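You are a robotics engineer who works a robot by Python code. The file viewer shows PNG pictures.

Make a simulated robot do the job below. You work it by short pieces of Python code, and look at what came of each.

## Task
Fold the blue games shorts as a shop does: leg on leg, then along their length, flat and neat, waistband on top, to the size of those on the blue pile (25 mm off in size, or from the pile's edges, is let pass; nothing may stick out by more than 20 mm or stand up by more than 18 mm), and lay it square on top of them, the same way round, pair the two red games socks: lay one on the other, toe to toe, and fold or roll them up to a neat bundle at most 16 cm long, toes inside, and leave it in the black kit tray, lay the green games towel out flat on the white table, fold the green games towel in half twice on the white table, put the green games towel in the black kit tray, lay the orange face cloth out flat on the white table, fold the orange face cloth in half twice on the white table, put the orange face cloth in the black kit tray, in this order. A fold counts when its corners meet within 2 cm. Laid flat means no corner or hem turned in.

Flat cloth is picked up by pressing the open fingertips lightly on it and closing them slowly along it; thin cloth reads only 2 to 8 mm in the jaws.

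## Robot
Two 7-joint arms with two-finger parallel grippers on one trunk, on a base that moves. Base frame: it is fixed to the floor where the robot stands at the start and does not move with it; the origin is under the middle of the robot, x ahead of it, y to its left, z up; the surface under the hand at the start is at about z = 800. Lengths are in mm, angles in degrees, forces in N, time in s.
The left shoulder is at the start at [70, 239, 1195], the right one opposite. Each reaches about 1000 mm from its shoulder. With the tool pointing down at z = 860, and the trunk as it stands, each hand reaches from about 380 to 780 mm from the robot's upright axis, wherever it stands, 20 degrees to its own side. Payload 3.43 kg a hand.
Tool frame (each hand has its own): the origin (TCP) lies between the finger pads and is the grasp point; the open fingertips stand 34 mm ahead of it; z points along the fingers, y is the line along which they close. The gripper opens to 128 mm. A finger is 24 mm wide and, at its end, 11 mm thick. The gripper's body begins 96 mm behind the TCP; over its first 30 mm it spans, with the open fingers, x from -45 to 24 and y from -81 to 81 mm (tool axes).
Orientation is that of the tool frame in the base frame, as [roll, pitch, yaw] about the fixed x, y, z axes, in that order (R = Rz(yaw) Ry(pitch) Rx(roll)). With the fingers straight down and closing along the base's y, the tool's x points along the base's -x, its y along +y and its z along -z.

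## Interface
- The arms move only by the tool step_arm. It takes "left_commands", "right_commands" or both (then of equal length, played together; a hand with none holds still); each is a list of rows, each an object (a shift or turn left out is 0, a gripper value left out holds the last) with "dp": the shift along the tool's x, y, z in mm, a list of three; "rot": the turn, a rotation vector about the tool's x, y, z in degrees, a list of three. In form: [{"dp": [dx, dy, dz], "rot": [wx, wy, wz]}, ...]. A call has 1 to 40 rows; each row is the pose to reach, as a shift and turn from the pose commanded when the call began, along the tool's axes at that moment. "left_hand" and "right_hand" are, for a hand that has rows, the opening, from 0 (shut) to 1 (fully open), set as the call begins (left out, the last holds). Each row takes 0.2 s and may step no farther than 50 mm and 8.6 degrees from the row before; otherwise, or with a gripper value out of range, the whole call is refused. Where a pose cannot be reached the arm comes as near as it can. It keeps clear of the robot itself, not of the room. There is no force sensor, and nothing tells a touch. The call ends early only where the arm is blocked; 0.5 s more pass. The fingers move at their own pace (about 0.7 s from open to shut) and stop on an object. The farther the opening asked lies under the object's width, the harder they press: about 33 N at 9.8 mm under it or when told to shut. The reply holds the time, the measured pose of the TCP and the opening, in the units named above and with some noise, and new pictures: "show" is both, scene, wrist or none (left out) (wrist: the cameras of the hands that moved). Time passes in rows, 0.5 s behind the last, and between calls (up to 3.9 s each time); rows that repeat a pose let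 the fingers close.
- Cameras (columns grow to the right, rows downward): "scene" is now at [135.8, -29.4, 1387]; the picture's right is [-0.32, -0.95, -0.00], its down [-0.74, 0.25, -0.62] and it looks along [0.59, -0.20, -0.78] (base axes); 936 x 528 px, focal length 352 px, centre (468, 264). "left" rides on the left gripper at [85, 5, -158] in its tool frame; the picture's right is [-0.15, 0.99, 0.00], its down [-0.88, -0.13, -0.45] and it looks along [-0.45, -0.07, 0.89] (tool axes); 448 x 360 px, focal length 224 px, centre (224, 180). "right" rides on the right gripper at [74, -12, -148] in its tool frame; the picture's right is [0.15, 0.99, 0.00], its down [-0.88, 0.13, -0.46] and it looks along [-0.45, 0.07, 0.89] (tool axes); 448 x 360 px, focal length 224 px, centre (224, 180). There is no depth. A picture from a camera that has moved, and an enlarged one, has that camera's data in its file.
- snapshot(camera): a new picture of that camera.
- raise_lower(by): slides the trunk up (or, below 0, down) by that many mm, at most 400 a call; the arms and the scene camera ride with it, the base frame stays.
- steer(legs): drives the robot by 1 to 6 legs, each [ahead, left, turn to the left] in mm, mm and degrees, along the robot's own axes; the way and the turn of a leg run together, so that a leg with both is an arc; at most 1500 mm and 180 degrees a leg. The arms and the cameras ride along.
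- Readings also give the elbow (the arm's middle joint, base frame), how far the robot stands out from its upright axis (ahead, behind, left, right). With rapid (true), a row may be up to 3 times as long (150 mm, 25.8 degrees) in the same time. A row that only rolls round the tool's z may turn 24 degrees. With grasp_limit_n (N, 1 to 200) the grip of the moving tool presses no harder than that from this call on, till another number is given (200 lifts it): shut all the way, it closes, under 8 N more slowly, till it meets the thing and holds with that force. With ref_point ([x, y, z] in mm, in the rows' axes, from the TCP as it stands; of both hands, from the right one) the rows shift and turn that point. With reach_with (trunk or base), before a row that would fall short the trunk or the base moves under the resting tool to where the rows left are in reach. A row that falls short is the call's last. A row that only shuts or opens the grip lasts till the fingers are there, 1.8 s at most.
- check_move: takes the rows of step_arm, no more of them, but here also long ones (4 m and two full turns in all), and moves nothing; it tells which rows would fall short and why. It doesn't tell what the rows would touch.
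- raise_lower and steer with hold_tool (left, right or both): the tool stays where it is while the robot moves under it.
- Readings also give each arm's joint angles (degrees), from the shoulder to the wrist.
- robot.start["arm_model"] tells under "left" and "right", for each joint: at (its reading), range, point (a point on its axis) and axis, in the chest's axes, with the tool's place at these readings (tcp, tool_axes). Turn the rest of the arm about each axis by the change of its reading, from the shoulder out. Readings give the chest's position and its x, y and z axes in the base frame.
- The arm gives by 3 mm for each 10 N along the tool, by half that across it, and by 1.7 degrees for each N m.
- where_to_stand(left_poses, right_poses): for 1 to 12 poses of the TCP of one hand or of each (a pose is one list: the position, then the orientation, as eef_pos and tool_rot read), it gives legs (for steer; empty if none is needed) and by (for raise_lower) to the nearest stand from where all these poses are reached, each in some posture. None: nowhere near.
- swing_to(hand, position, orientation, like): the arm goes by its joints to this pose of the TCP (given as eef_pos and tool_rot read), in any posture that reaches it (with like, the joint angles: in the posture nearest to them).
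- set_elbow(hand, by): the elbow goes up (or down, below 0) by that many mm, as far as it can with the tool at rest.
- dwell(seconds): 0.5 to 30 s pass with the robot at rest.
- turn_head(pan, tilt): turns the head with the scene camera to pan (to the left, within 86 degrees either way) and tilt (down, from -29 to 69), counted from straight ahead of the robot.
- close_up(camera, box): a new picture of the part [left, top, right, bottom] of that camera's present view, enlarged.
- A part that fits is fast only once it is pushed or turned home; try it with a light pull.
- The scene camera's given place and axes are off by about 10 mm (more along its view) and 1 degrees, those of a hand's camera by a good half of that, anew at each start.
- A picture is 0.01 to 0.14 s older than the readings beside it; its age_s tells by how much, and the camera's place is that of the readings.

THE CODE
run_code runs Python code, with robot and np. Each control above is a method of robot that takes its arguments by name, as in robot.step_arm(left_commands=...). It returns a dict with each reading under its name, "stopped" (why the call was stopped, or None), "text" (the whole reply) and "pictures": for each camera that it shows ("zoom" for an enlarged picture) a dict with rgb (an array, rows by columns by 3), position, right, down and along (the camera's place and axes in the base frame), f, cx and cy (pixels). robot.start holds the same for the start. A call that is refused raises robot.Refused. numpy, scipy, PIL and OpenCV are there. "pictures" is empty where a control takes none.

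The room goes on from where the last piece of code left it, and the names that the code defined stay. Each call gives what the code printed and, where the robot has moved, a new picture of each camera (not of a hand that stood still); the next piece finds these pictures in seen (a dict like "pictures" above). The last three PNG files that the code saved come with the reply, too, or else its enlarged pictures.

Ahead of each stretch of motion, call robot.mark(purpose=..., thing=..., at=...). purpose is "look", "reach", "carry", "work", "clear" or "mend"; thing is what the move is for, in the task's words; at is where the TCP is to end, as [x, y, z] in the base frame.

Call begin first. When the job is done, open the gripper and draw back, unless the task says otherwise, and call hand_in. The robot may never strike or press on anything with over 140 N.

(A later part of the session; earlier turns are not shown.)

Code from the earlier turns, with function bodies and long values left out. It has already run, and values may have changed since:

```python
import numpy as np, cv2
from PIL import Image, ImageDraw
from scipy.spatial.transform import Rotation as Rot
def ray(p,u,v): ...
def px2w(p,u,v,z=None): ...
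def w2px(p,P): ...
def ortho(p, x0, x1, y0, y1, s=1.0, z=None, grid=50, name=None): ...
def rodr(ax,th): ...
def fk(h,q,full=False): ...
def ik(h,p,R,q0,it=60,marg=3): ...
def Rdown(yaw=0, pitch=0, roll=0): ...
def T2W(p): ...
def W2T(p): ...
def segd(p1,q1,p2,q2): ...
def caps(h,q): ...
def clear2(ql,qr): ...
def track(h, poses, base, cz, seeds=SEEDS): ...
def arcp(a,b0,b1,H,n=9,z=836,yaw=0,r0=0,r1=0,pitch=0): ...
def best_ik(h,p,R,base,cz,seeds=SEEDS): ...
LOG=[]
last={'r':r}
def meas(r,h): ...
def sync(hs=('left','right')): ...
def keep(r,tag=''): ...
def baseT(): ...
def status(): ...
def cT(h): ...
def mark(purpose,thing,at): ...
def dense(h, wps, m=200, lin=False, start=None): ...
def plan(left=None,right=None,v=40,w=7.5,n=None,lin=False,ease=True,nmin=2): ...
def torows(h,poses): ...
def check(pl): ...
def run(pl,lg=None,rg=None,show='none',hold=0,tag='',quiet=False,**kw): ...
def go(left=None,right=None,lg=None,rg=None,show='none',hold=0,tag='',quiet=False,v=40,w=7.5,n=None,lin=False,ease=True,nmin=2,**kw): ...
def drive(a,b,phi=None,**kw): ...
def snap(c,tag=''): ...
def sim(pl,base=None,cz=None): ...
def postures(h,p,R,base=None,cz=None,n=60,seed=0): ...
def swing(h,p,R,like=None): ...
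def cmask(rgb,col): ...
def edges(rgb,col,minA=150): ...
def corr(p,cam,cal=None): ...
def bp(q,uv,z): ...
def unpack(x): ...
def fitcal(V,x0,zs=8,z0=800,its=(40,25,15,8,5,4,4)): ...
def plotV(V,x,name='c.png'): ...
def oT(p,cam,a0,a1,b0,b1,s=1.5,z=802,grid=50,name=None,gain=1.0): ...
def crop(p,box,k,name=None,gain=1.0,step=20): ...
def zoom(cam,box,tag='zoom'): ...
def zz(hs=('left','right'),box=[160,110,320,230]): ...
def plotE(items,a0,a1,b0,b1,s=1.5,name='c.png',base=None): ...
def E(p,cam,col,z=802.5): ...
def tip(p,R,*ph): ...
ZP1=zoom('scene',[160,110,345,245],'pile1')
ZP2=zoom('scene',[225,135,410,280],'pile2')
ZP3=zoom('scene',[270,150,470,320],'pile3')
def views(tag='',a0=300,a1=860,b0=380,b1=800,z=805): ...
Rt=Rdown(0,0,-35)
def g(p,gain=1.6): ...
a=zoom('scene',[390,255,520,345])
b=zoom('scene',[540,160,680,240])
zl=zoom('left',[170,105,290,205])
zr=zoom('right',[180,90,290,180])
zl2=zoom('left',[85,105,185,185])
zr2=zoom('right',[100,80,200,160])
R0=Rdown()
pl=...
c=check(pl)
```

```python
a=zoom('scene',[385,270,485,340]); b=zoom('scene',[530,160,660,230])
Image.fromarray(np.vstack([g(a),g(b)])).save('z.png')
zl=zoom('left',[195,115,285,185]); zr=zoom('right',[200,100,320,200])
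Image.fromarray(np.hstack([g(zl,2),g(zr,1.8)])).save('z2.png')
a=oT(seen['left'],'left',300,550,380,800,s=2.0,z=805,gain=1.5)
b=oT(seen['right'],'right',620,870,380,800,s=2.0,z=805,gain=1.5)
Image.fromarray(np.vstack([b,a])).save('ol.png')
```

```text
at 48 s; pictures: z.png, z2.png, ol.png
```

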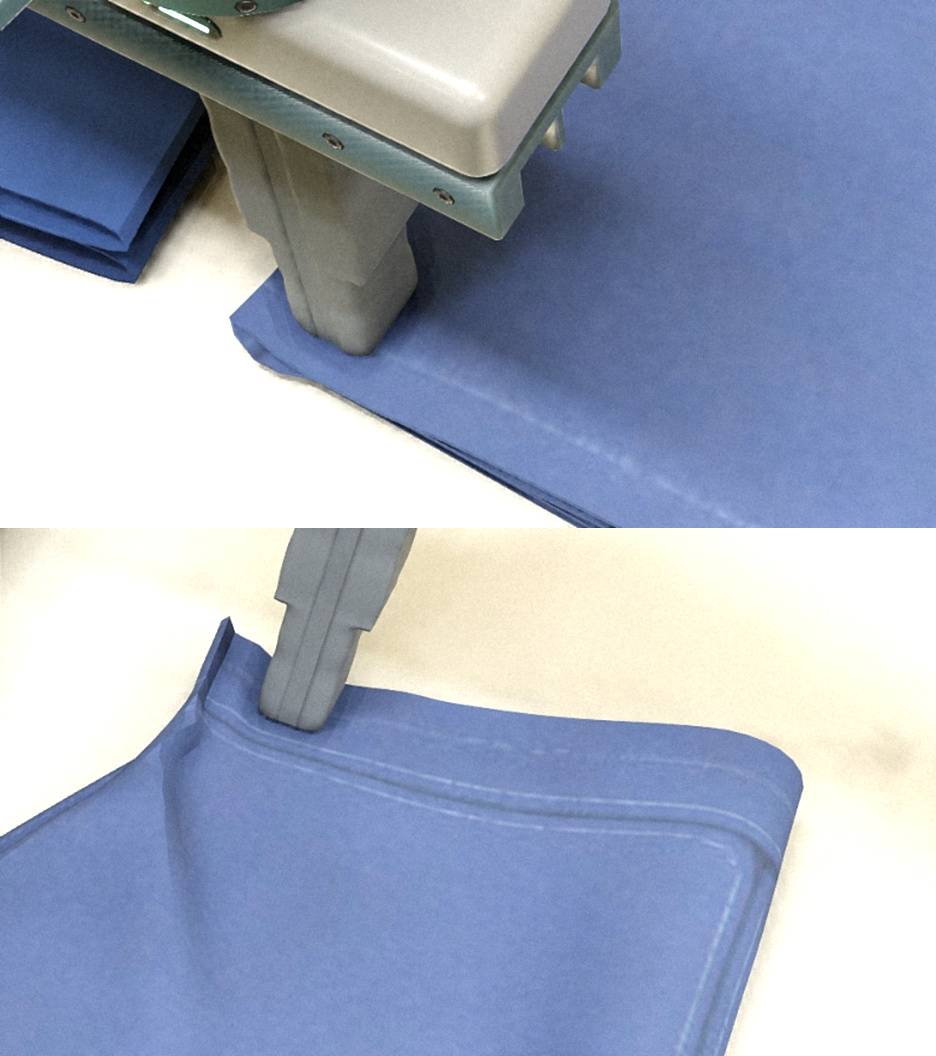

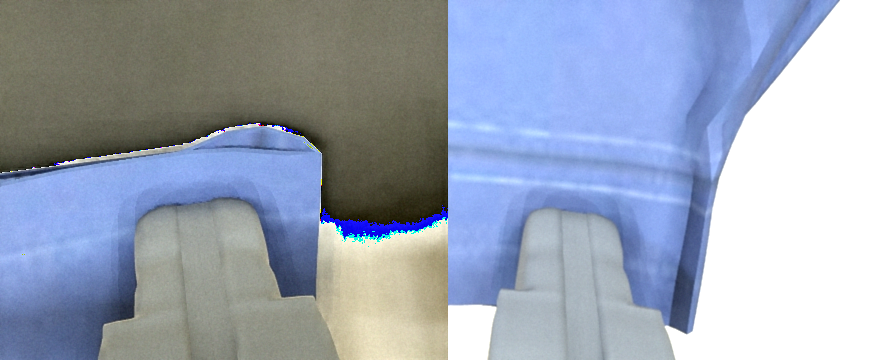

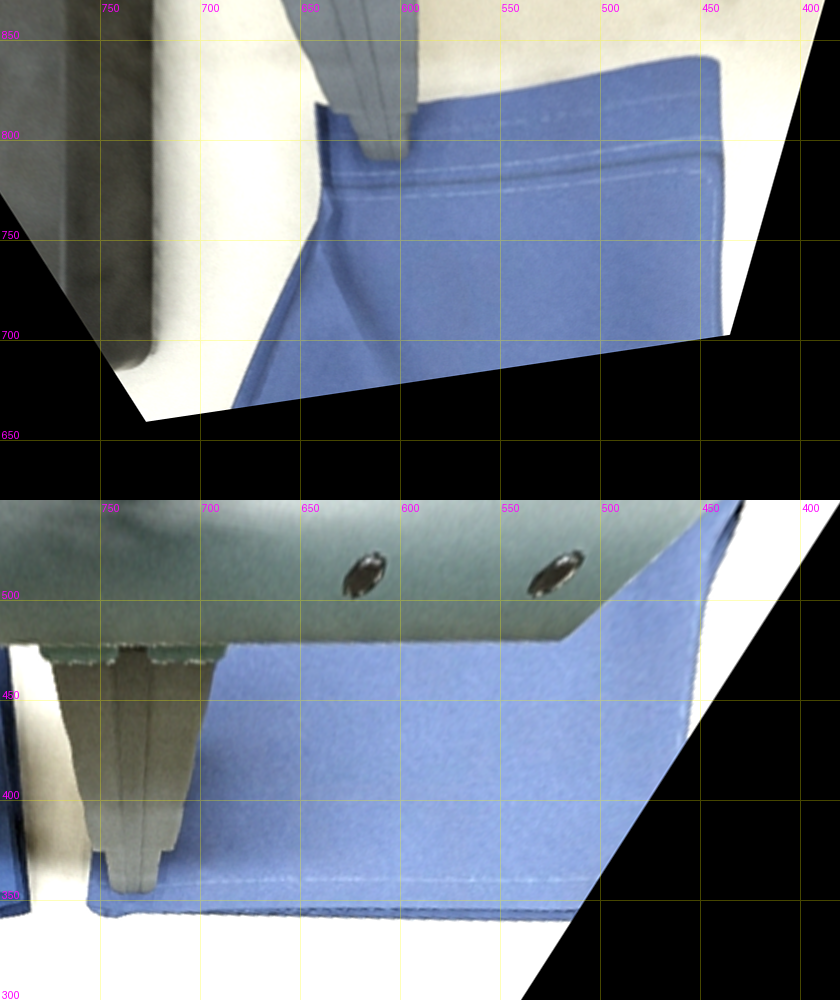

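```python
def g(p,gain=1.6): return np.clip(p['rgb'].astype(float)*gain,0,255).astype(np.uint8)
mark('mend','blue games shorts',[364,720,900])
r=go(left=[tip([364,721,806.5],R0,0.45),tip([364,720,830],R0,0.7),tip([366,720,875],R0,1)],right=[tip([800,585,809],R0,0.45),tip([800,584,832],R0,0.7),tip([795,584,877],R0,1)],n=9,lin=True,show='both',tag='sw2')
views()
a=zoom('scene',[385,270,485,340]); b=zoom('scene',[530,160,660,230])
Image.fromarray(np.vstack([g(a),g(b)])).save('z.png')
zl=zoom('left',[180,100,300,200]); zr=zoom('right',[180,90,320,200])
Image.fromarray(np.hstack([g(zl,1.8),g(zr,1.8)])).save('z2.png')
```

```text
left T [365.5 720.1 909.3] err [-0.5  0.1  0.3] rot err 0.3 gap 0.0 q [ 83.  31. -93. 135.  81. -90.  79.] elbow [ 266.1 1043.6 1153. ]
right T [794.9 584.4 911.2] err [-0.1  0.4  0.2] rot err 0.0 gap 0.0 q [ 87.  27. -93.  68.  89. -85.  66.] elbow [ 624.4  289.1 1179. ]
t 50.4 base [ 33.  462.6  24.4] chest z 1202.5 stopped None
at 50 s; pictures: scene, right, left, o.png, z.png, z2.png
```

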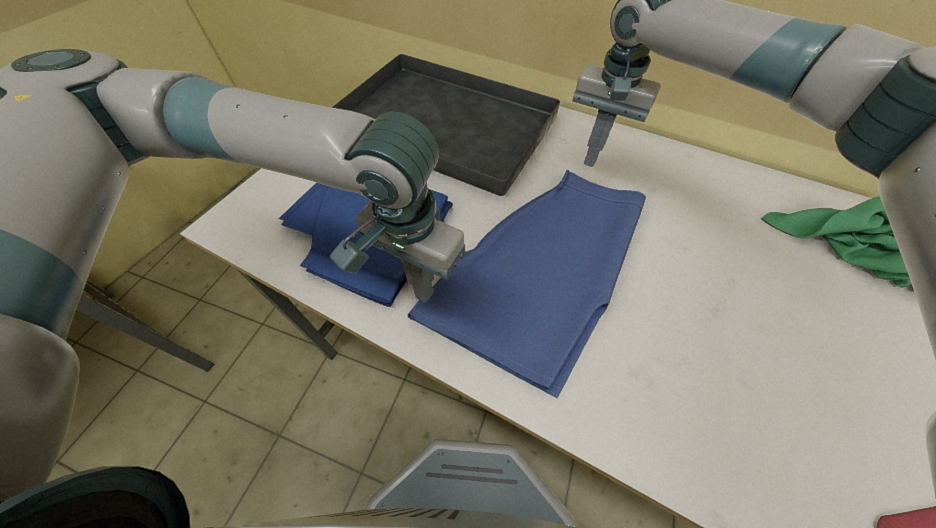

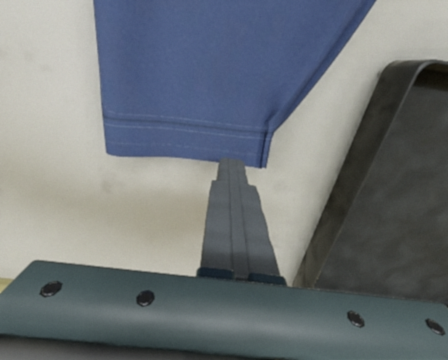

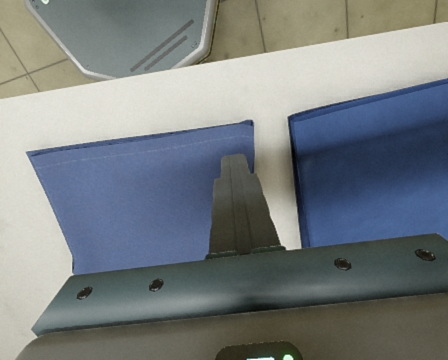

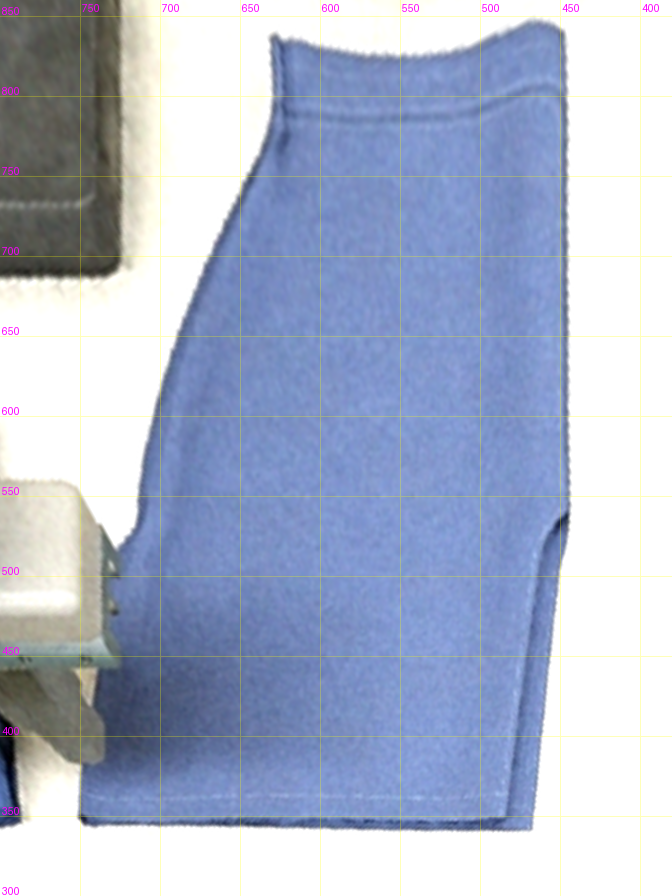

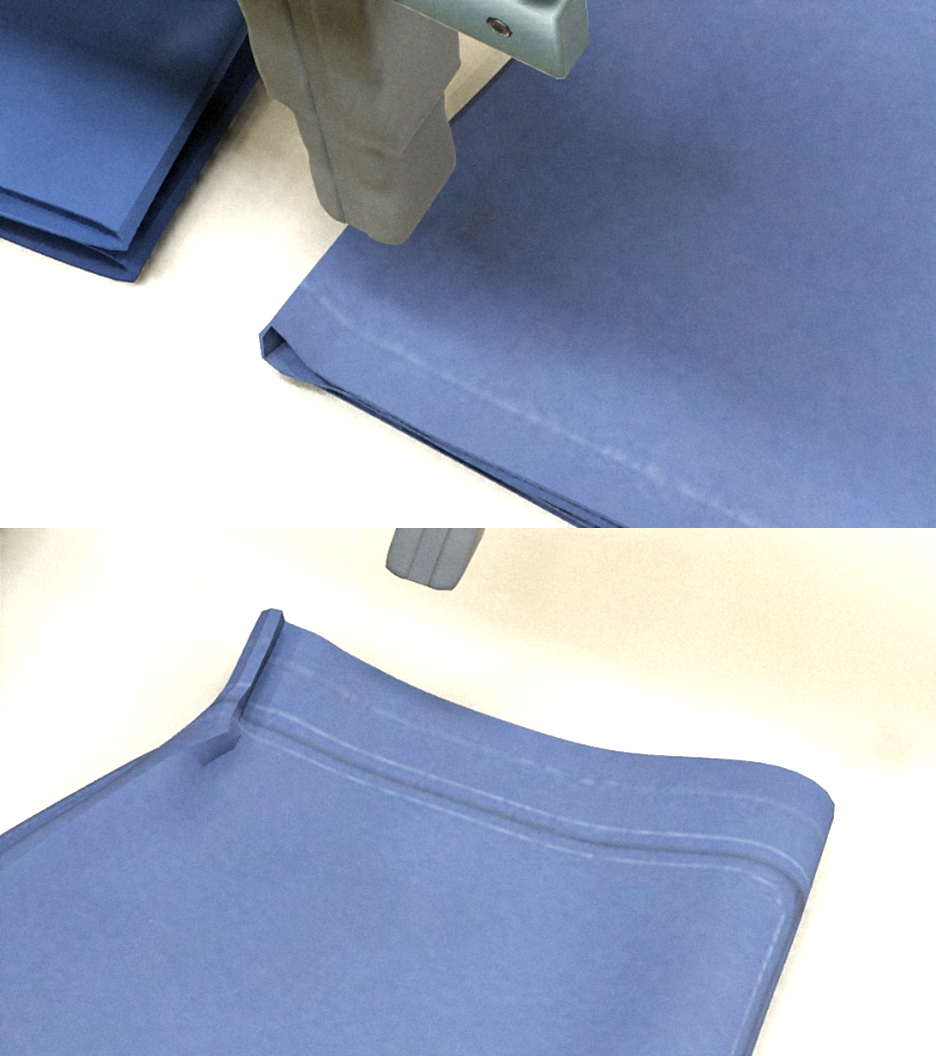

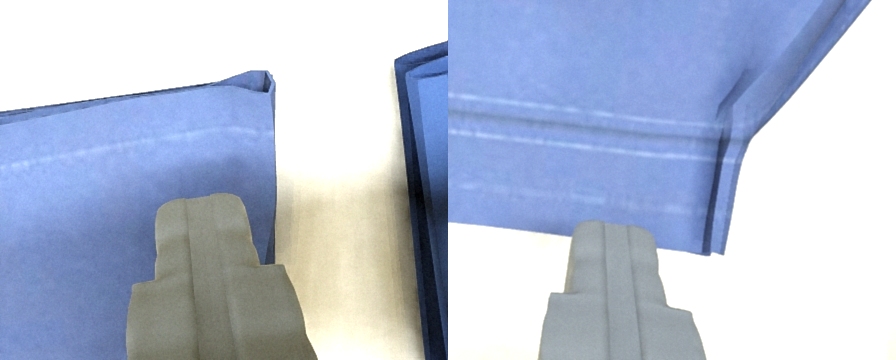

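```python
def tri(*obs):
    A=np.zeros((3,3)); b=np.zeros(3); L=[]
    for p,cam,uv in obs:
        q=corr(p,cam); d=ray(q,*uv); d/=np.linalg.norm(d); M=np.eye(3)-np.outer(d,d); A+=M; b+=M@q['position']; L.append((M,q['position']))
    X=np.linalg.solve(A,b); return X,max(np.linalg.norm(M@(X-o)) for M,o in L)
pts=dict(waistL=[(181,357),(220,371),(246,355)],waistL_low=[(204,377),(241,389),(264,372)],hem1=[(149,232),(168,236),(188,228)],hem2=[None,(162,216),(179,209)],waistR=[(465,463),(518,486),(523,466)],bottomR=[(483,493),(528,511),(531,485)],farL=[(403,36),(395,30),(374,38)],farR=[(752,137),(757,138),None],farRlow=[(778,168),(779,167),None],bandL=[(237,302),(266,316),(281,305)])
for k,v in pts.items():
    print(k,*tri(*[(p,'scene',uv) for p,uv in zip((ZP1,ZP2,ZP3),v) if uv]))
Ls=[L for L in LOG if L['cam']=='left' and L['tag'] in('mid','rel1','sw2','peel')]
ims=[oT(L['p'],'left',300,650,740,1000,s=1.6,z=830,gain=2) for L in Ls]; print([L['tag'] for L in Ls])
Image.fromarray(np.hstack(ims)).save('ol.png')
oT(ZP2,'scene',300,650,740,1140,s=2.2,z=830,gain=1.8,name='o.png');
```

```text
waistL [329.  976.5 823.7] 0.5710803362233382
waistL_low [328.  965.9 814.7] 0.10751480690830088
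hem1 [ 386.4 1082.7  820.6] 0.41010194149684553
hem2 [ 398.2 1105.9  814.8] 0.0754389908658402
waistR [348.9 788.  821.8] 0.9360313321364178
bottomR [346.5 786.3 802. ] 0.7415561602943255
farL [ 582.  1087.3  828.8] 0.29834241935644273
farR [609.7 820.2 831. ] 0.15657883687094884
farRlow [609.7 807.4 813.1] 0.07270114974659292
bandL [369.  984.1 823.6] 2.276364664230578
['mid', 'peel', 'rel1', 'sw2']
at 50 s; pictures: ol.png, o.png
```

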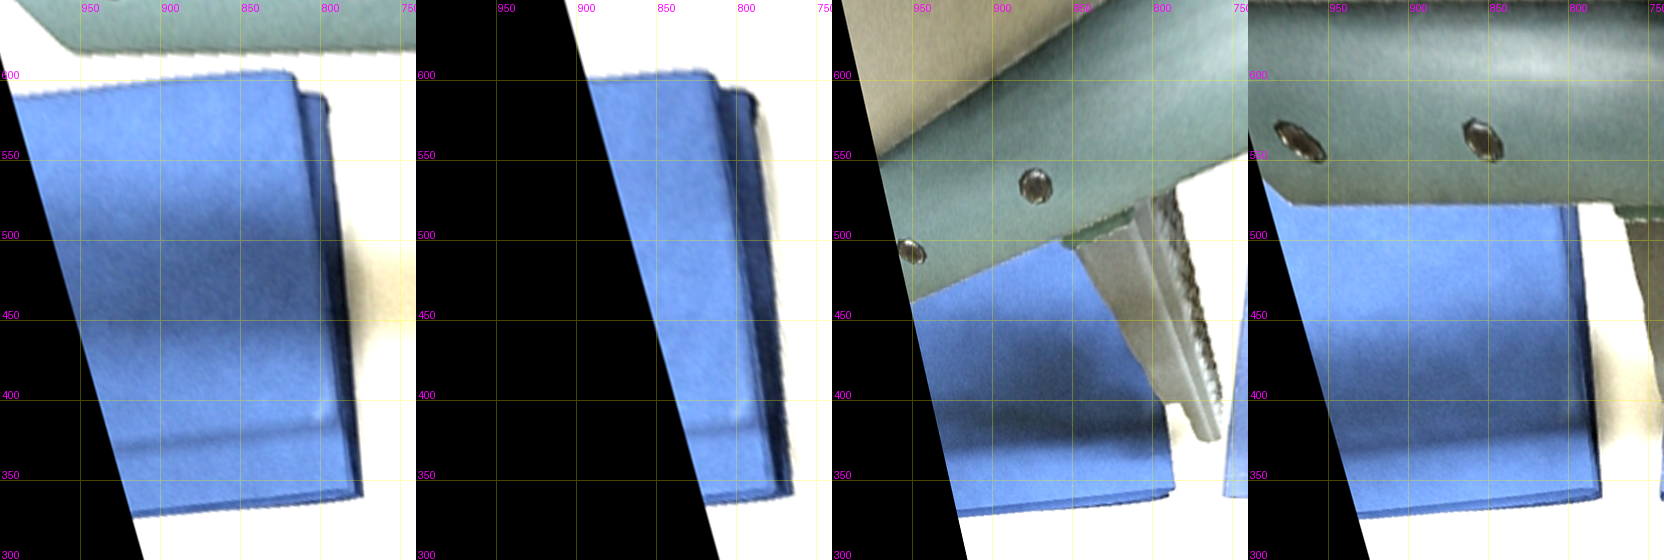

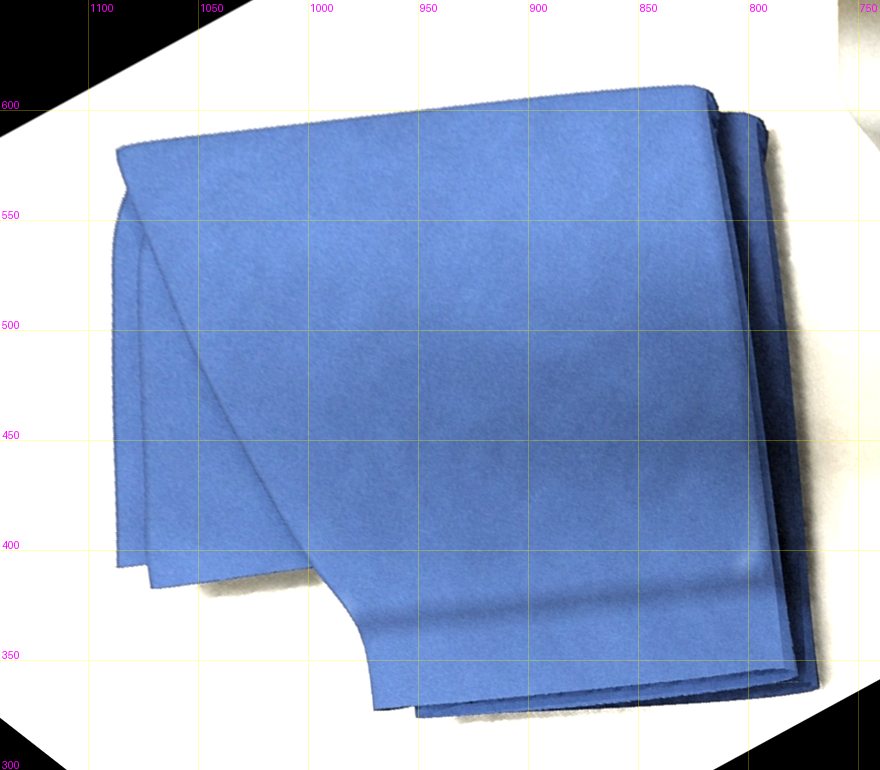

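```python
mark('work','blue games shorts',[357,742,835])
r=go(left=[tip([357,742,832],R0,0.5),tip([357,742,800.5],R0,1)],right=[tip([800,619,836],R0,0.5),tip([800,619,803.5],R0,1)],n=6,hold=1,tag='pat')
r=go(left=[tip([357,742,835],R0,0.5),tip([375,725,885],R0,1)],right=[tip([800,619,838],R0,0.5),tip([795,590,890],R0,1)],n=4,show='both',tag='pat')
a=zoom('scene',[385,270,485,340]); b=zoom('scene',[530,160,660,230])
Image.fromarray(np.vstack([g(a),g(b)])).save('z.png')
zl=zoom('left',[180,90,300,190]); zr=zoom('right',[180,90,320,200])
Image.fromarray(np.hstack([g(zl,1.8),g(zr,1.8)])).save('z2.png')
```

```text
left T [356.1 742.5 837.8] err [-0.9  0.5  3.3] rot err 0.4 gap 0.0 q [ 76.  35. -98. 132.  70. -86.  75.] elbow [ 234.9 1057.  1111. ]
right T [799.4 620.  842. ] err [-0.6  1.   4.5] rot err 0.1 gap 0.0 q [ 81.  20. -93.  58.  86. -80.  63.] elbow [ 614.4  338.4 1138. ]
t 51.9 base [ 33.  462.6  24.4] chest z 1204.0 stopped None
left T [374.  725.2 919.4] err [-1.   0.2  0.4] rot err 0.3 gap 0.0 q [ 84.  31. -92. 133.  82. -90.  78.] elbow [ 265.2 1045.4 1161. ]
right T [794.8 590.9 924. ] err [-0.2  0.9 -0. ] rot err 0.1 gap 0.0 q [ 88.  26. -92.  68.  89. -86.  66.] elbow [ 624.1  294.5 1184. ]
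t 53.4 base [ 33.  462.6  24.4] chest z 1202.4 stopped None
at 53 s; pictures: scene, right, left, z.png, z2.png
```

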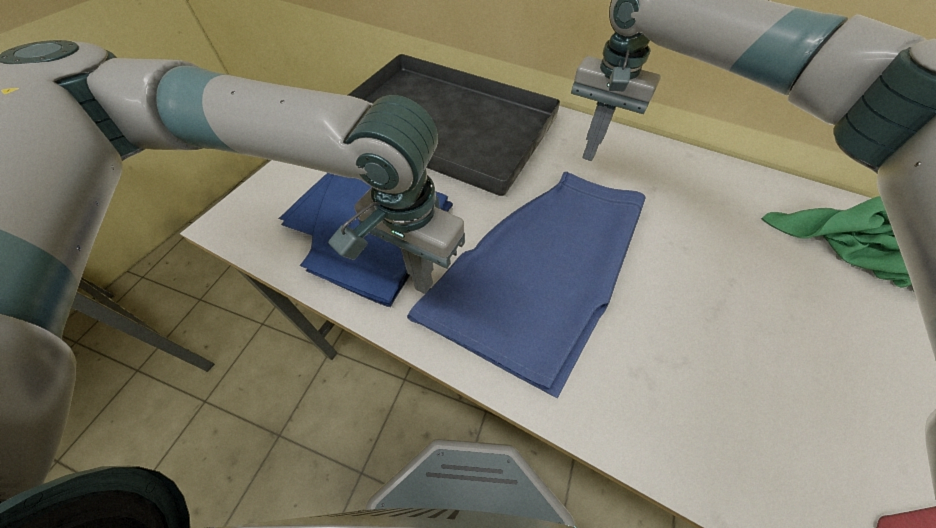

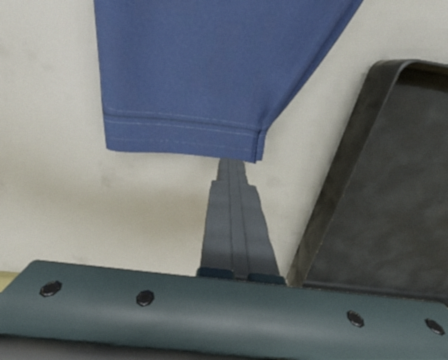

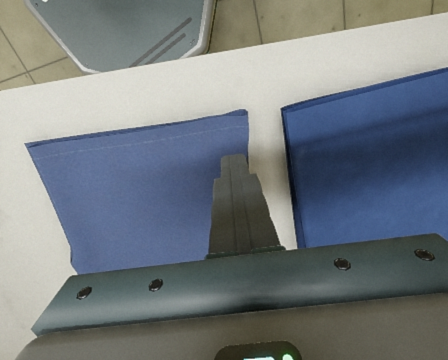

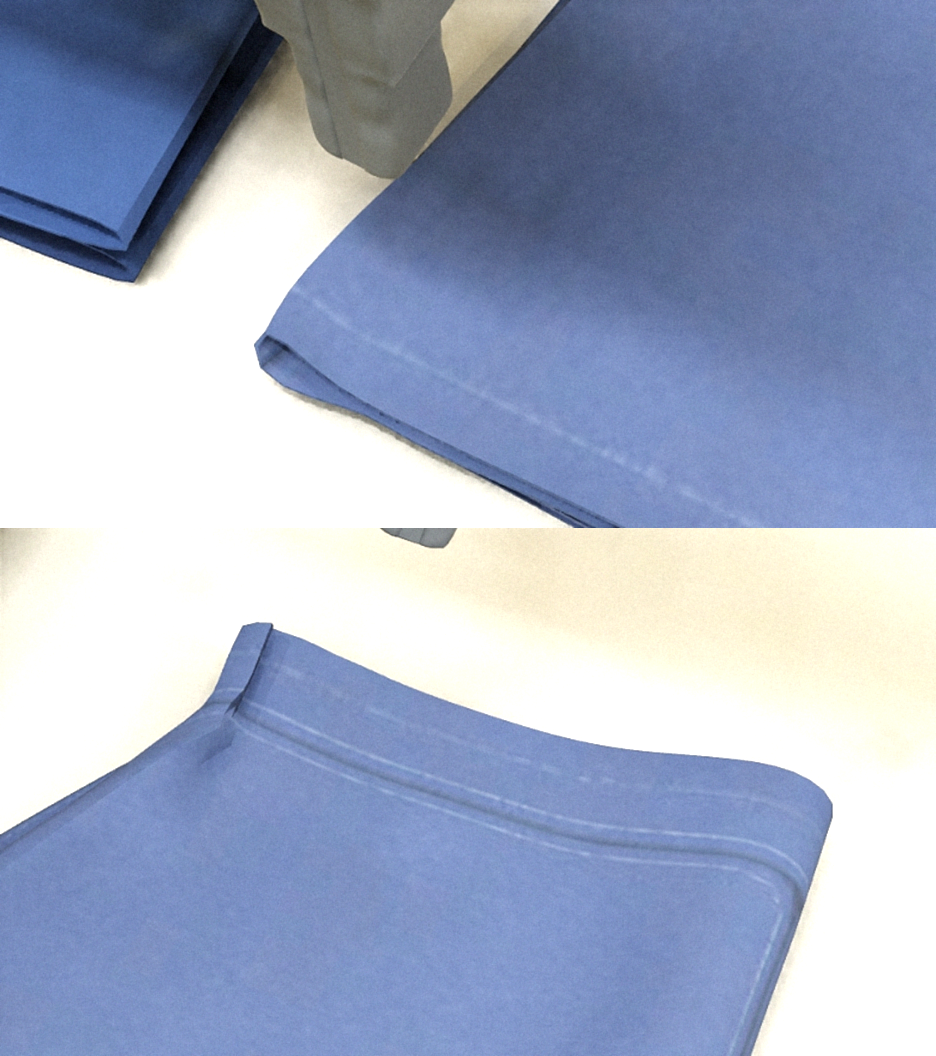

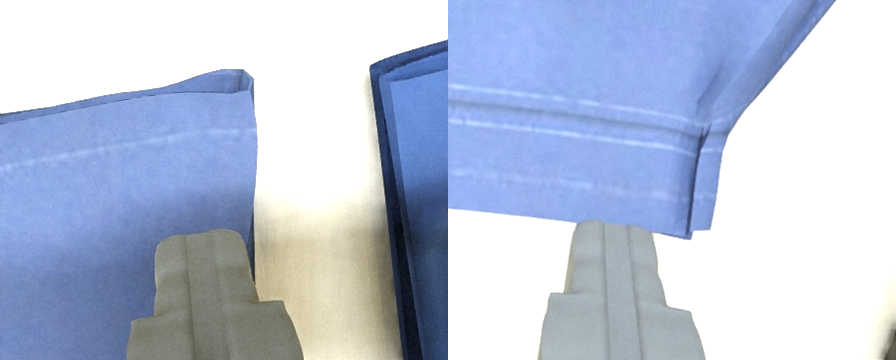

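```python
mark('reach','blue games shorts',[803,540,900])
r=drive(62,540,0)
keep(robot.turn_head(pan=0,tilt=56),'head')
def Rw(yaw,lean_a=0,lean_b=0):
    # tool down with that yaw, then the fingertips swung toward +a by lean_a and toward +b by lean_b (degrees)
    return Rot.from_euler('x',lean_b,degrees=True).as_matrix()@Rot.from_euler('y',-lean_a,degrees=True).as_matrix()@Rdown(yaw)
pl=plan(left=[tip([790,606,875],Rw(-90,-4),0.75),tip([803,603,825],Rw(-90,-5),1)],right=[tip([790,468,875],Rw(90,-4),0.75),tip([803,474,835],Rw(90,-5),1)],v=45)
sim(pl); c=check(pl)
```

```text
left T [480.5 637.5 919.5] err [0. 0. 0.] rot err 0.0 gap 0.0 q [ 84.  31. -92. 133.  82. -90.  78.] elbow [ 513.8  974.7 1161. ]
right T [807.8 341.4 925. ] err [0. 0. 0.] rot err 0.0 gap 0.0 q [ 88.  26. -92.  68.  89. -86.  66.] elbow [ 530.3  141.9 1185. ]
t 55.2 base [ 63.1 540.5  -0.3] chest z 1202.5 stopped None
left ik err 0.4 q end [ 82.   7. -92.  47.  89. -86. -49.]
right ik err 0.5 q end [ 83.   7. -92.  48.  90. -86. -49.]
clear [ 24.8 191. ]
every row is in reach
at 56 s; pictures: scene, right, left
```

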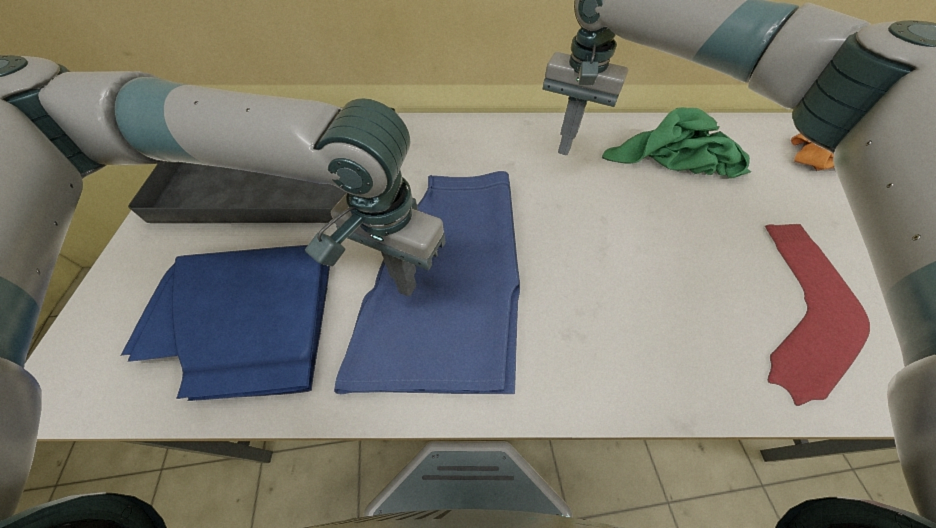

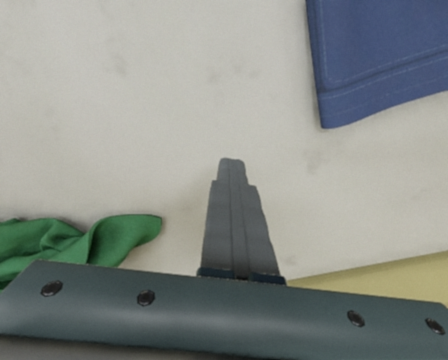

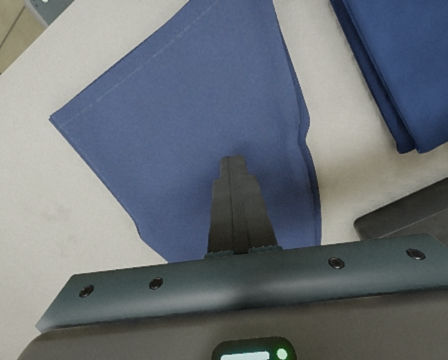

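```python
SC2=snap('scene','square'); oT(SC2,'scene',260,880,400,1150,s=1.6,z=803,gain=1.5,name='o.png')
mark('reach','blue games shorts',[803,540,860])
r=run(pl,lg=62,rg=62,show='both',tag='hovw')
Image.fromarray(zz(box=[140,80,340,240])).save('z.png')
```

```text
left T [806.2 603.5 858.6] err [ 0.3  0.5 -0.3] rot err 0.1 gap 61.6 q [ 82.   9. -91.  52.  89. -86. -46.] elbow [ 557.3  811.3 1142. ]
right T [806.9 473.8 868.2] err [ 0.9 -0.2 -0.7] rot err 0.0 gap 62.4 q [ 83.   9. -92.  52.  90. -87. -47.] elbow [ 557.2  267.9 1150. ]
t 61.9 base [ 63.1 540.5  -0.2] chest z 1202.5 stopped None
at 62 s; pictures: scene, right, left, o.png, z.png
```

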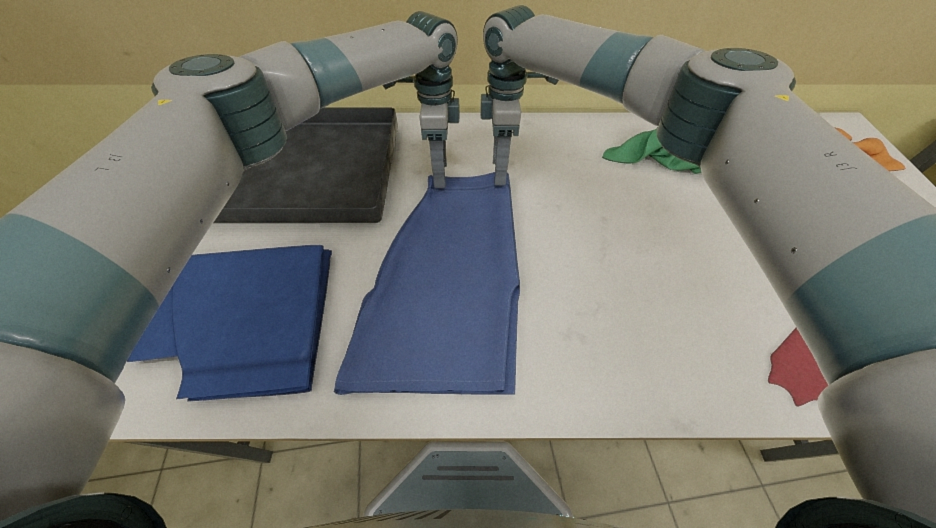

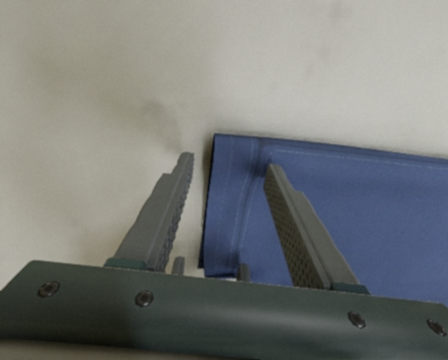

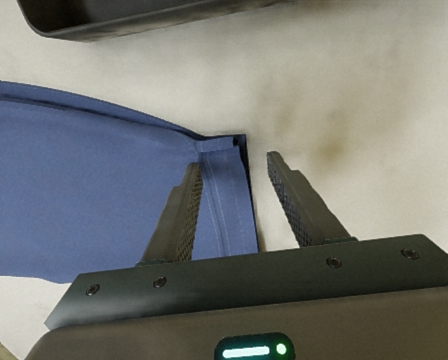

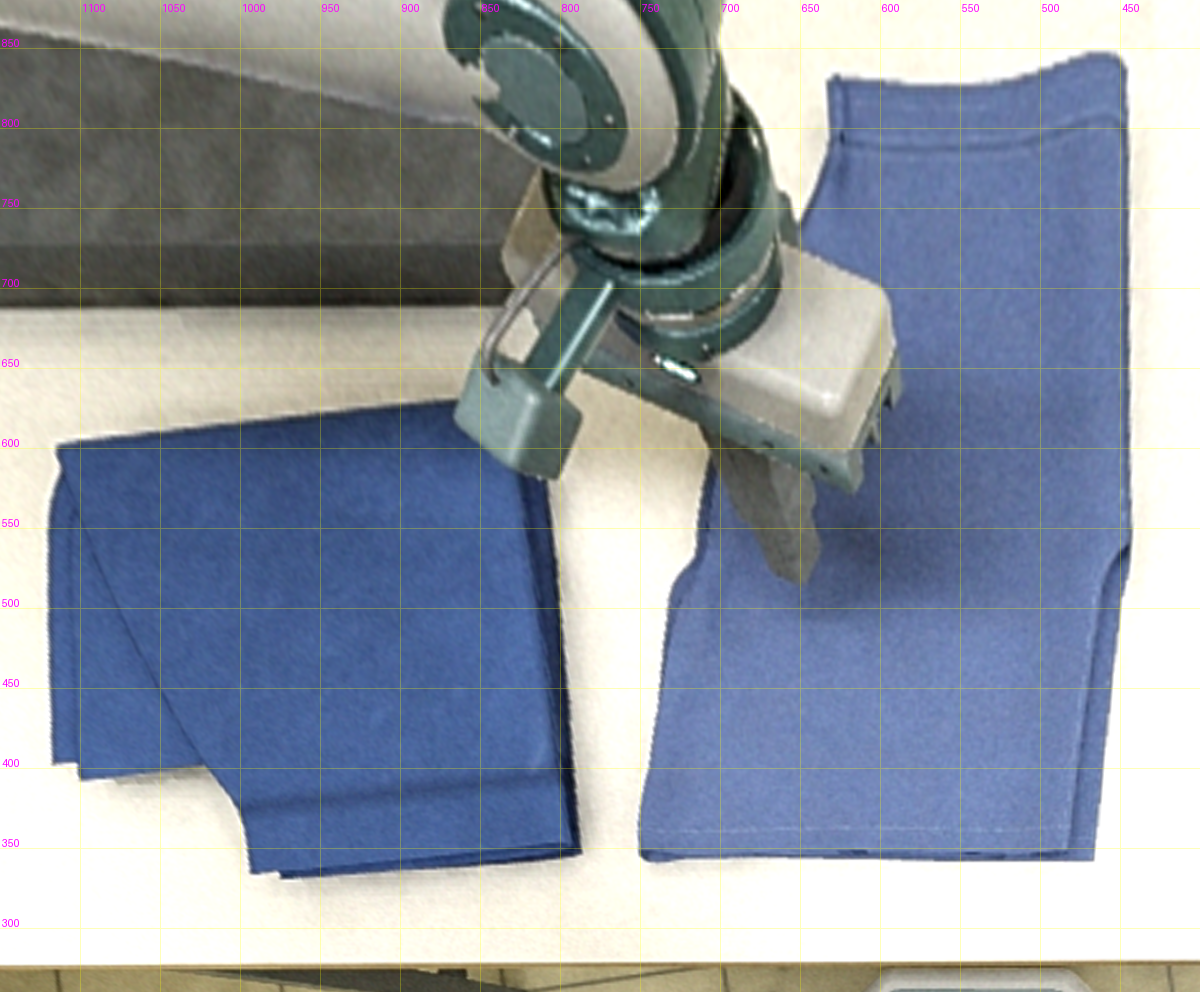

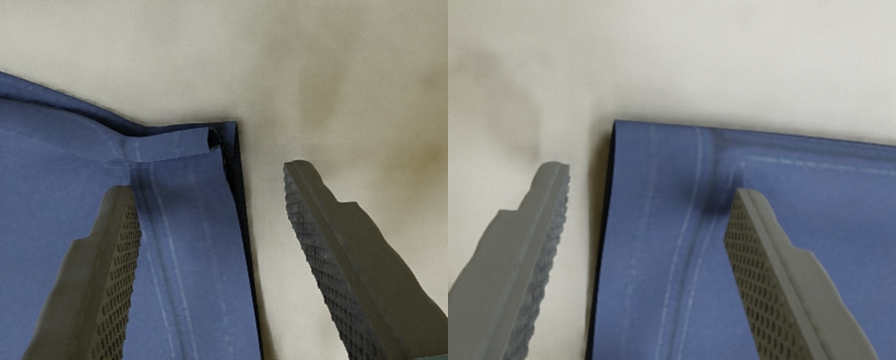

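```python
mark('reach','blue games shorts',[803,540,833])
r=go(left=[tip([802,603,799.5],Rw(-90,-2.6))],right=[tip([802,472,799.5],Rw(90,-2.6))],n=3)
mark('work','blue games shorts',[803,540,833])
r=go(left=[tip([802,603,800],Rw(-90,-3.6))],right=[tip([802,472,800],Rw(90,-3.6))],n=1,lg=38,rg=38,show='both',tag='w1')
Image.fromarray(zz(box=[160,100,310,220])).save('z.png')
```

```text
left T [803.  603.1 837.6] err [-0.5  0.1  4.1] rot err 0.1 gap 61.3 q [ 80.  10. -92.  55.  86. -83. -44.] elbow [ 554.5  819.9 1129. ]
right T [803.9 472.3 838.8] err [0.4 0.3 5.3] rot err 0.0 gap 62.1 q [ 81.  10. -93.  55.  87. -83. -45.] elbow [ 553.2  259.6 1132. ]
t 62.9 base [ 63.2 540.5  -0.2] chest z 1203.0 stopped None
left T [803.2 602.9 837.6] err [-0.9 -0.1  3.7] rot err 0.3 gap 38.9 q [ 80.   9. -92.  52.  87. -84. -46.] elbow [ 554.7  812.3 1128. ]
right T [803.6 472.3 838.8] err [-0.5  0.3  4.9] rot err 0.5 gap 39.4 q [ 80.   9. -92.  52.  88. -84. -47.] elbow [ 553.9  265.3 1131. ]
t 63.6 base [ 63.  540.5  -0.2] chest z 1202.6 stopped None
at 64 s; pictures: scene, right, left, z.png
```

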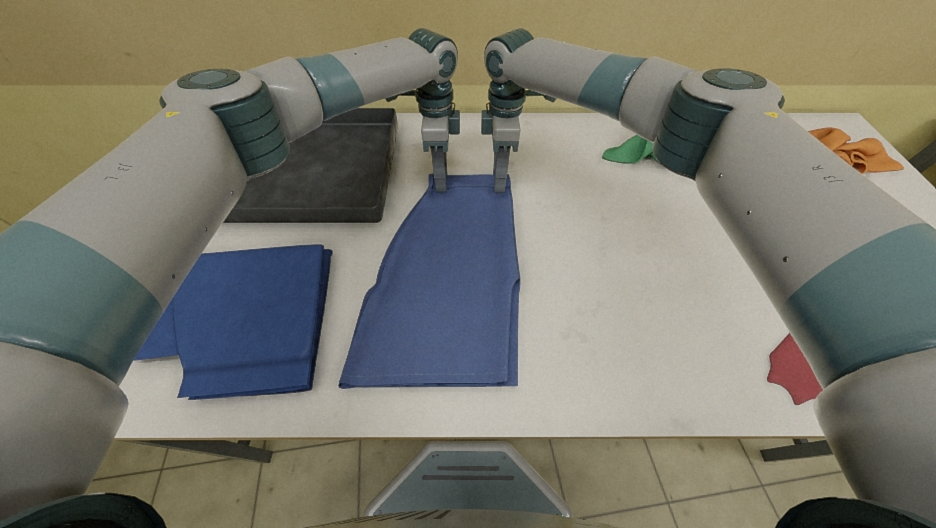

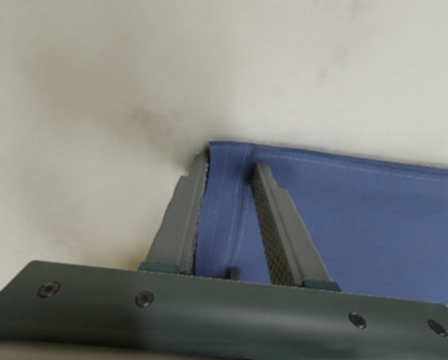

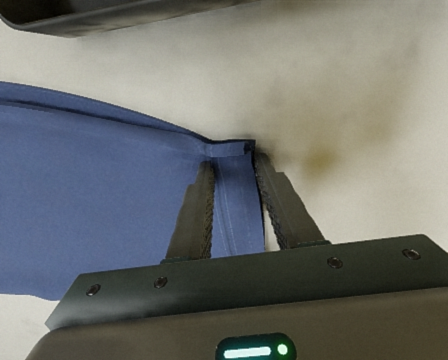

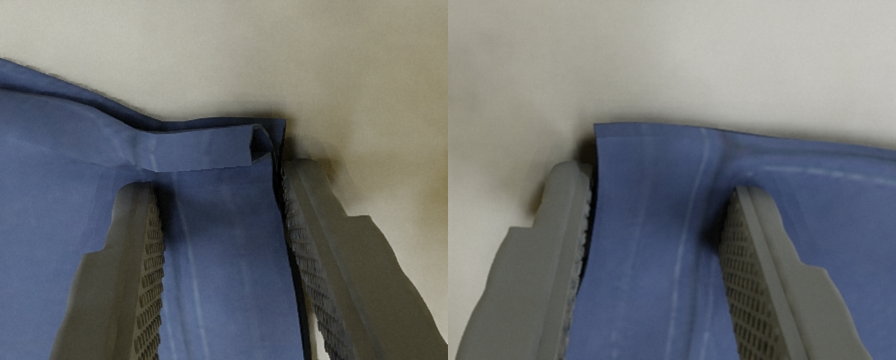

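```python
r=go(left=[tip([802,603,801],Rw(-90,-4))],right=[tip([802,472,801.5],Rw(90,-4))],n=1,hold=4,lg=0,rg=0,show='both',tag='w2')
Image.fromarray(zz(box=[160,100,310,220])).save('z.png')
```

```text
left T [803.6 601.4 840.2] err [-0.8 -1.6  5.3] rot err 0.2 gap 7.0 q [ 80.   8. -91.  52.  87. -85. -46.] elbow [ 555.   809.1 1129. ]
right T [804.6 472.4 840. ] err [0.3 0.4 4.6] rot err 0.1 gap 7.0 q [ 80.   9. -92.  52.  88. -84. -47.] elbow [ 554.5  266.6 1131. ]
t 65.0 base [ 63.2 540.5  -0.2] chest z 1202.6 stopped None
at 65 s; pictures: scene, right, left, z.png
```

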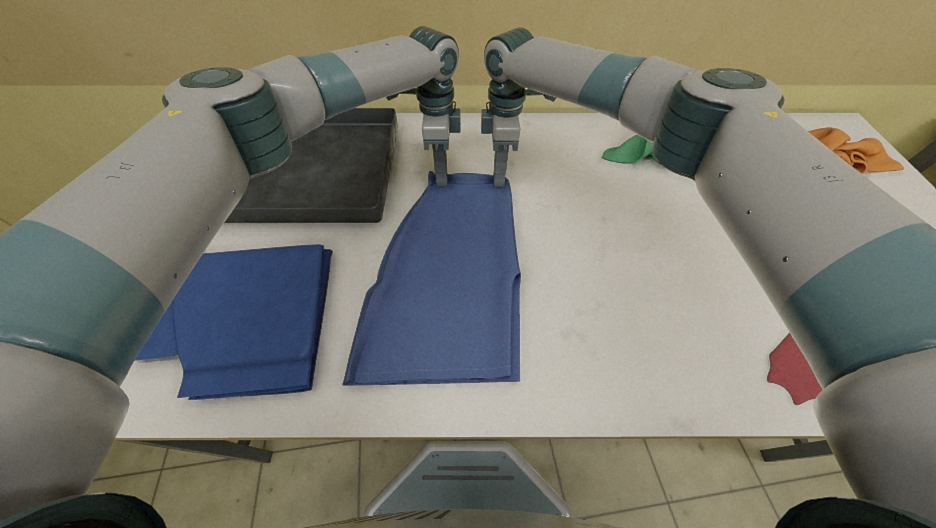

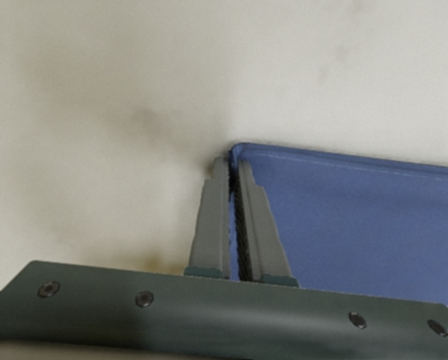

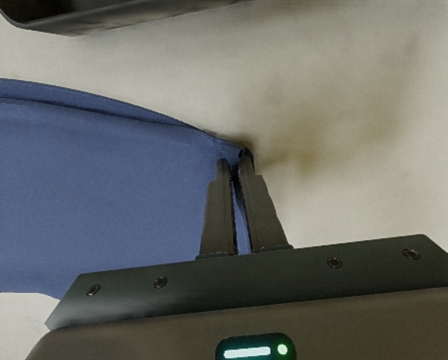

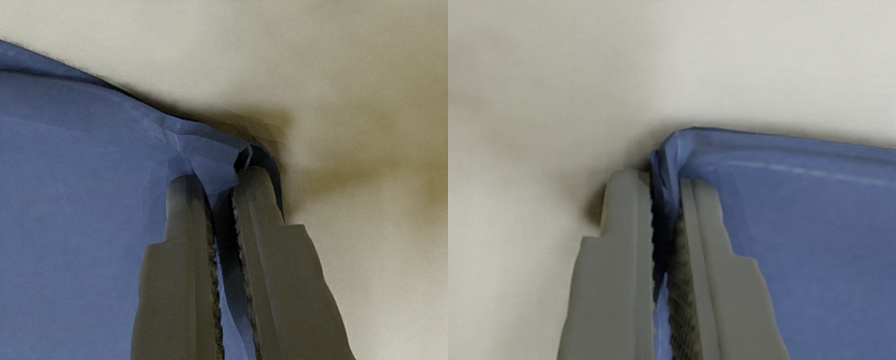

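```python
oT(snap('scene'),'scene',280,880,400,800,s=1.6,z=803,gain=1.7,name='o.png')
mark('work','blue games shorts',[770,540,890])
r=go(left=[tip([770,603,856],Rw(-90,-8))],right=[tip([770,472,856],Rw(90,-8))],v=20,show='both',tag='w3')
Image.fromarray(np.clip(zz(box=[150,70,320,220])*1.5,0,255).astype(np.uint8)).save('z.png')
Image.fromarray(g(zoom('scene',[400,140,550,230]))).save('z2.png')
```

```text
left T [775.2 602.9 889.8] err [ 0.5 -0.1  0.1] rot err 0.4 gap 4.3 q [ 84.  12. -90.  61.  91. -90. -41.] elbow [ 556.1  836.  1157. ]
right T [775.  471.4 889.7] err [ 0.2 -0.6  0. ] rot err 0.3 gap 6.5 q [ 84.  12. -92.  60.  92. -90. -42.] elbow [ 555.2  242.9 1160. ]
t 66.7 base [ 63.1 540.5  -0.2] chest z 1203.0 stopped None
at 67 s; pictures: scene, right, left, o.png, z.png, z2.png
```

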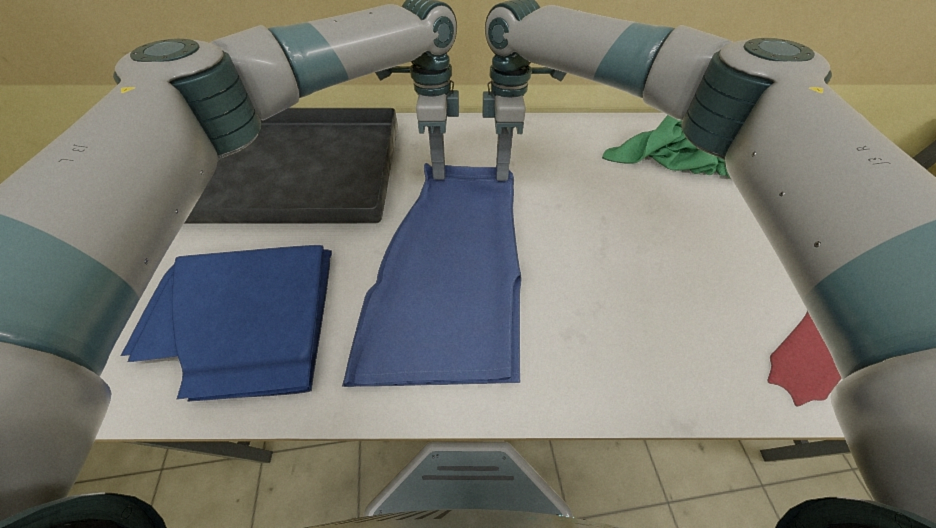

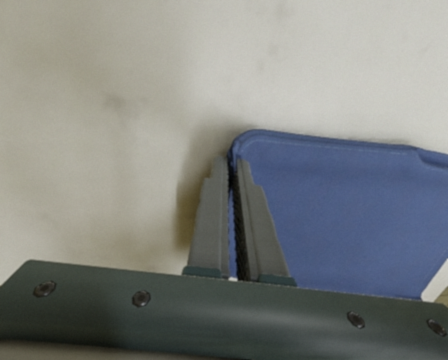

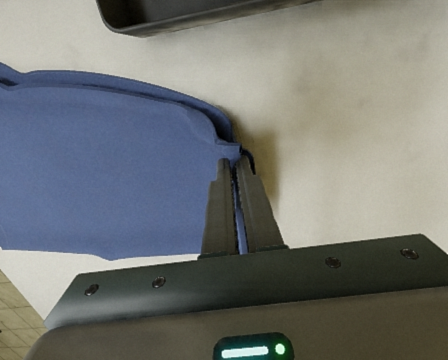

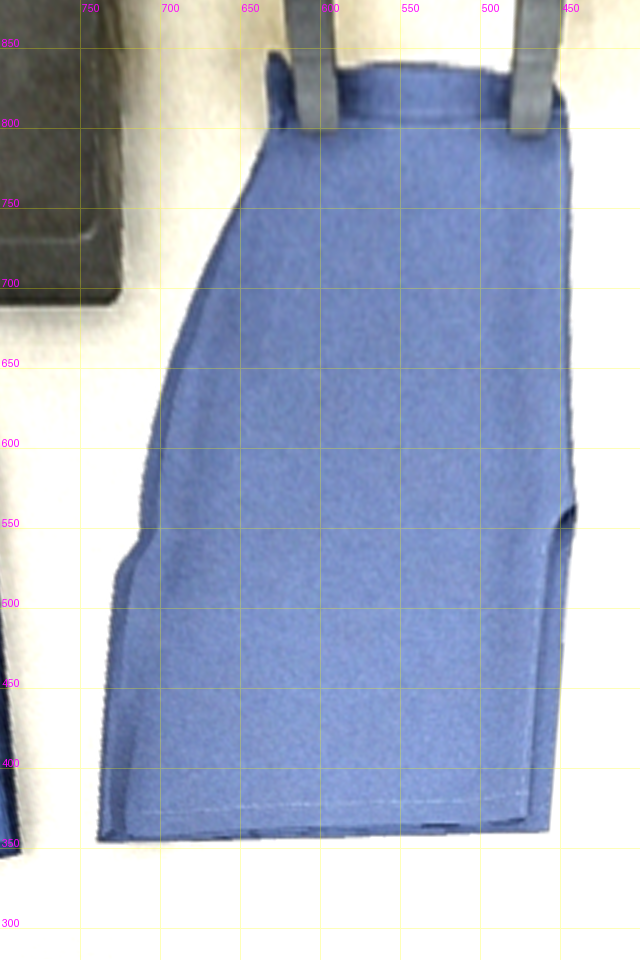

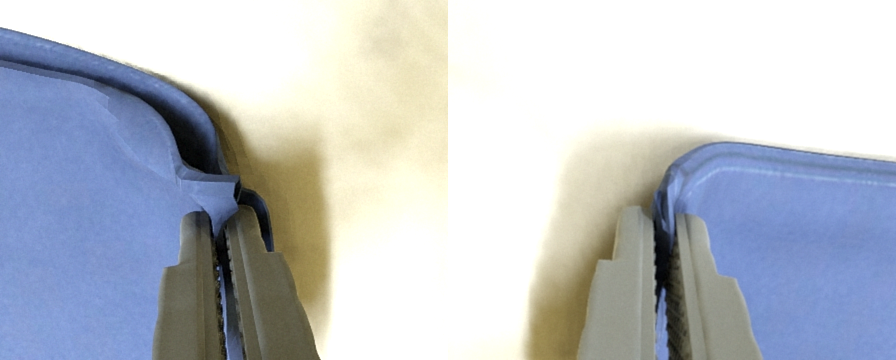

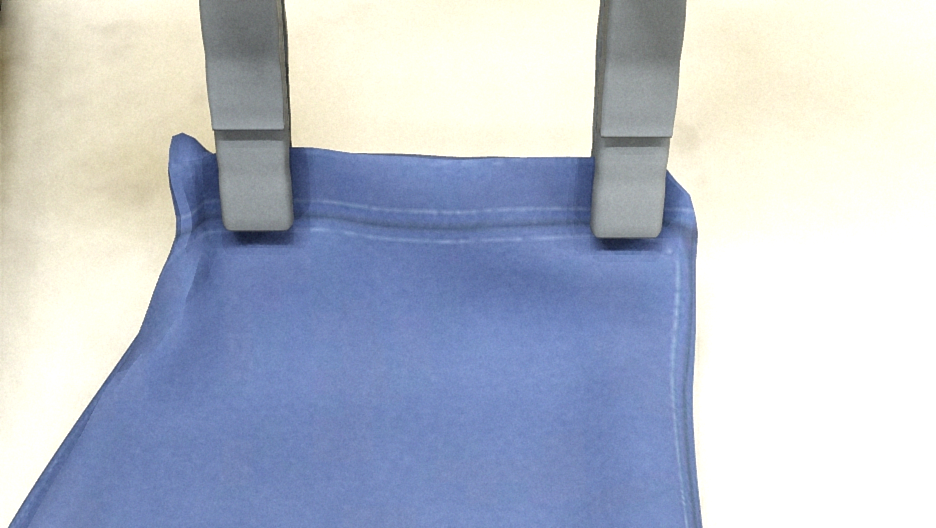

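```python
for ab in (-137,-180,-220):
    for ln in (25,40):
        e,q=best_ik('left',*tip([339,603,825],Rw(-90,ln)),(ab,540,0),1203,[last['r']['left_joint angles']]); print(ab,ln,round(e,1),np.round(q[0]))
mark('work','blue games shorts',[672,540,970])
r=go(left=[tip([670,603,940],Rw(-90,0))],right=[tip([671,472,940],Rw(90,0))],v=25,show='both',tag='w4')
Image.fromarray(np.clip(zz(box=[150,70,320,220])*1.5,0,255).astype(np.uint8)).save('z.png')
Image.fromarray(g(zoom('scene',[360,140,580,290]))).save('z2.png')
```

```text
-137 25 0.0 [  79.   23. -105.  134.   47.  -93.   24.]
-137 40 0.0 [  75.   20. -112.  139.   27. -106.   31.]
-180 25 0.3 [  80.   25. -104.  127.   48.  -89.   17.]
-180 40 0.3 [  76.   22. -110.  133.   28.  -99.   25.]
-220 25 0.0 [  81.   25. -103.  121.   50.  -85.   11.]
-220 40 0.1 [  78.   24. -108.  128.   29.  -93.   21.]
left T [670.3 603.4 974.1] err [0.3 0.4 0.1] rot err 0.3 gap 4.3 q [ 90.  23. -89.  97.  90. -91. -16.] elbow [ 540.   918.6 1206. ]
right T [671.3 471.7 973.4] err [ 0.3 -0.3 -0.6] rot err 0.2 gap 6.5 q [ 91.  24. -90.  97.  91. -90. -17.] elbow [ 537.8  159.5 1210. ]
t 68.8 base [ 63.1 540.5  -0.2] chest z 1203.1 stopped None
at 69 s; pictures: scene, right, left, z.png, z2.png
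```

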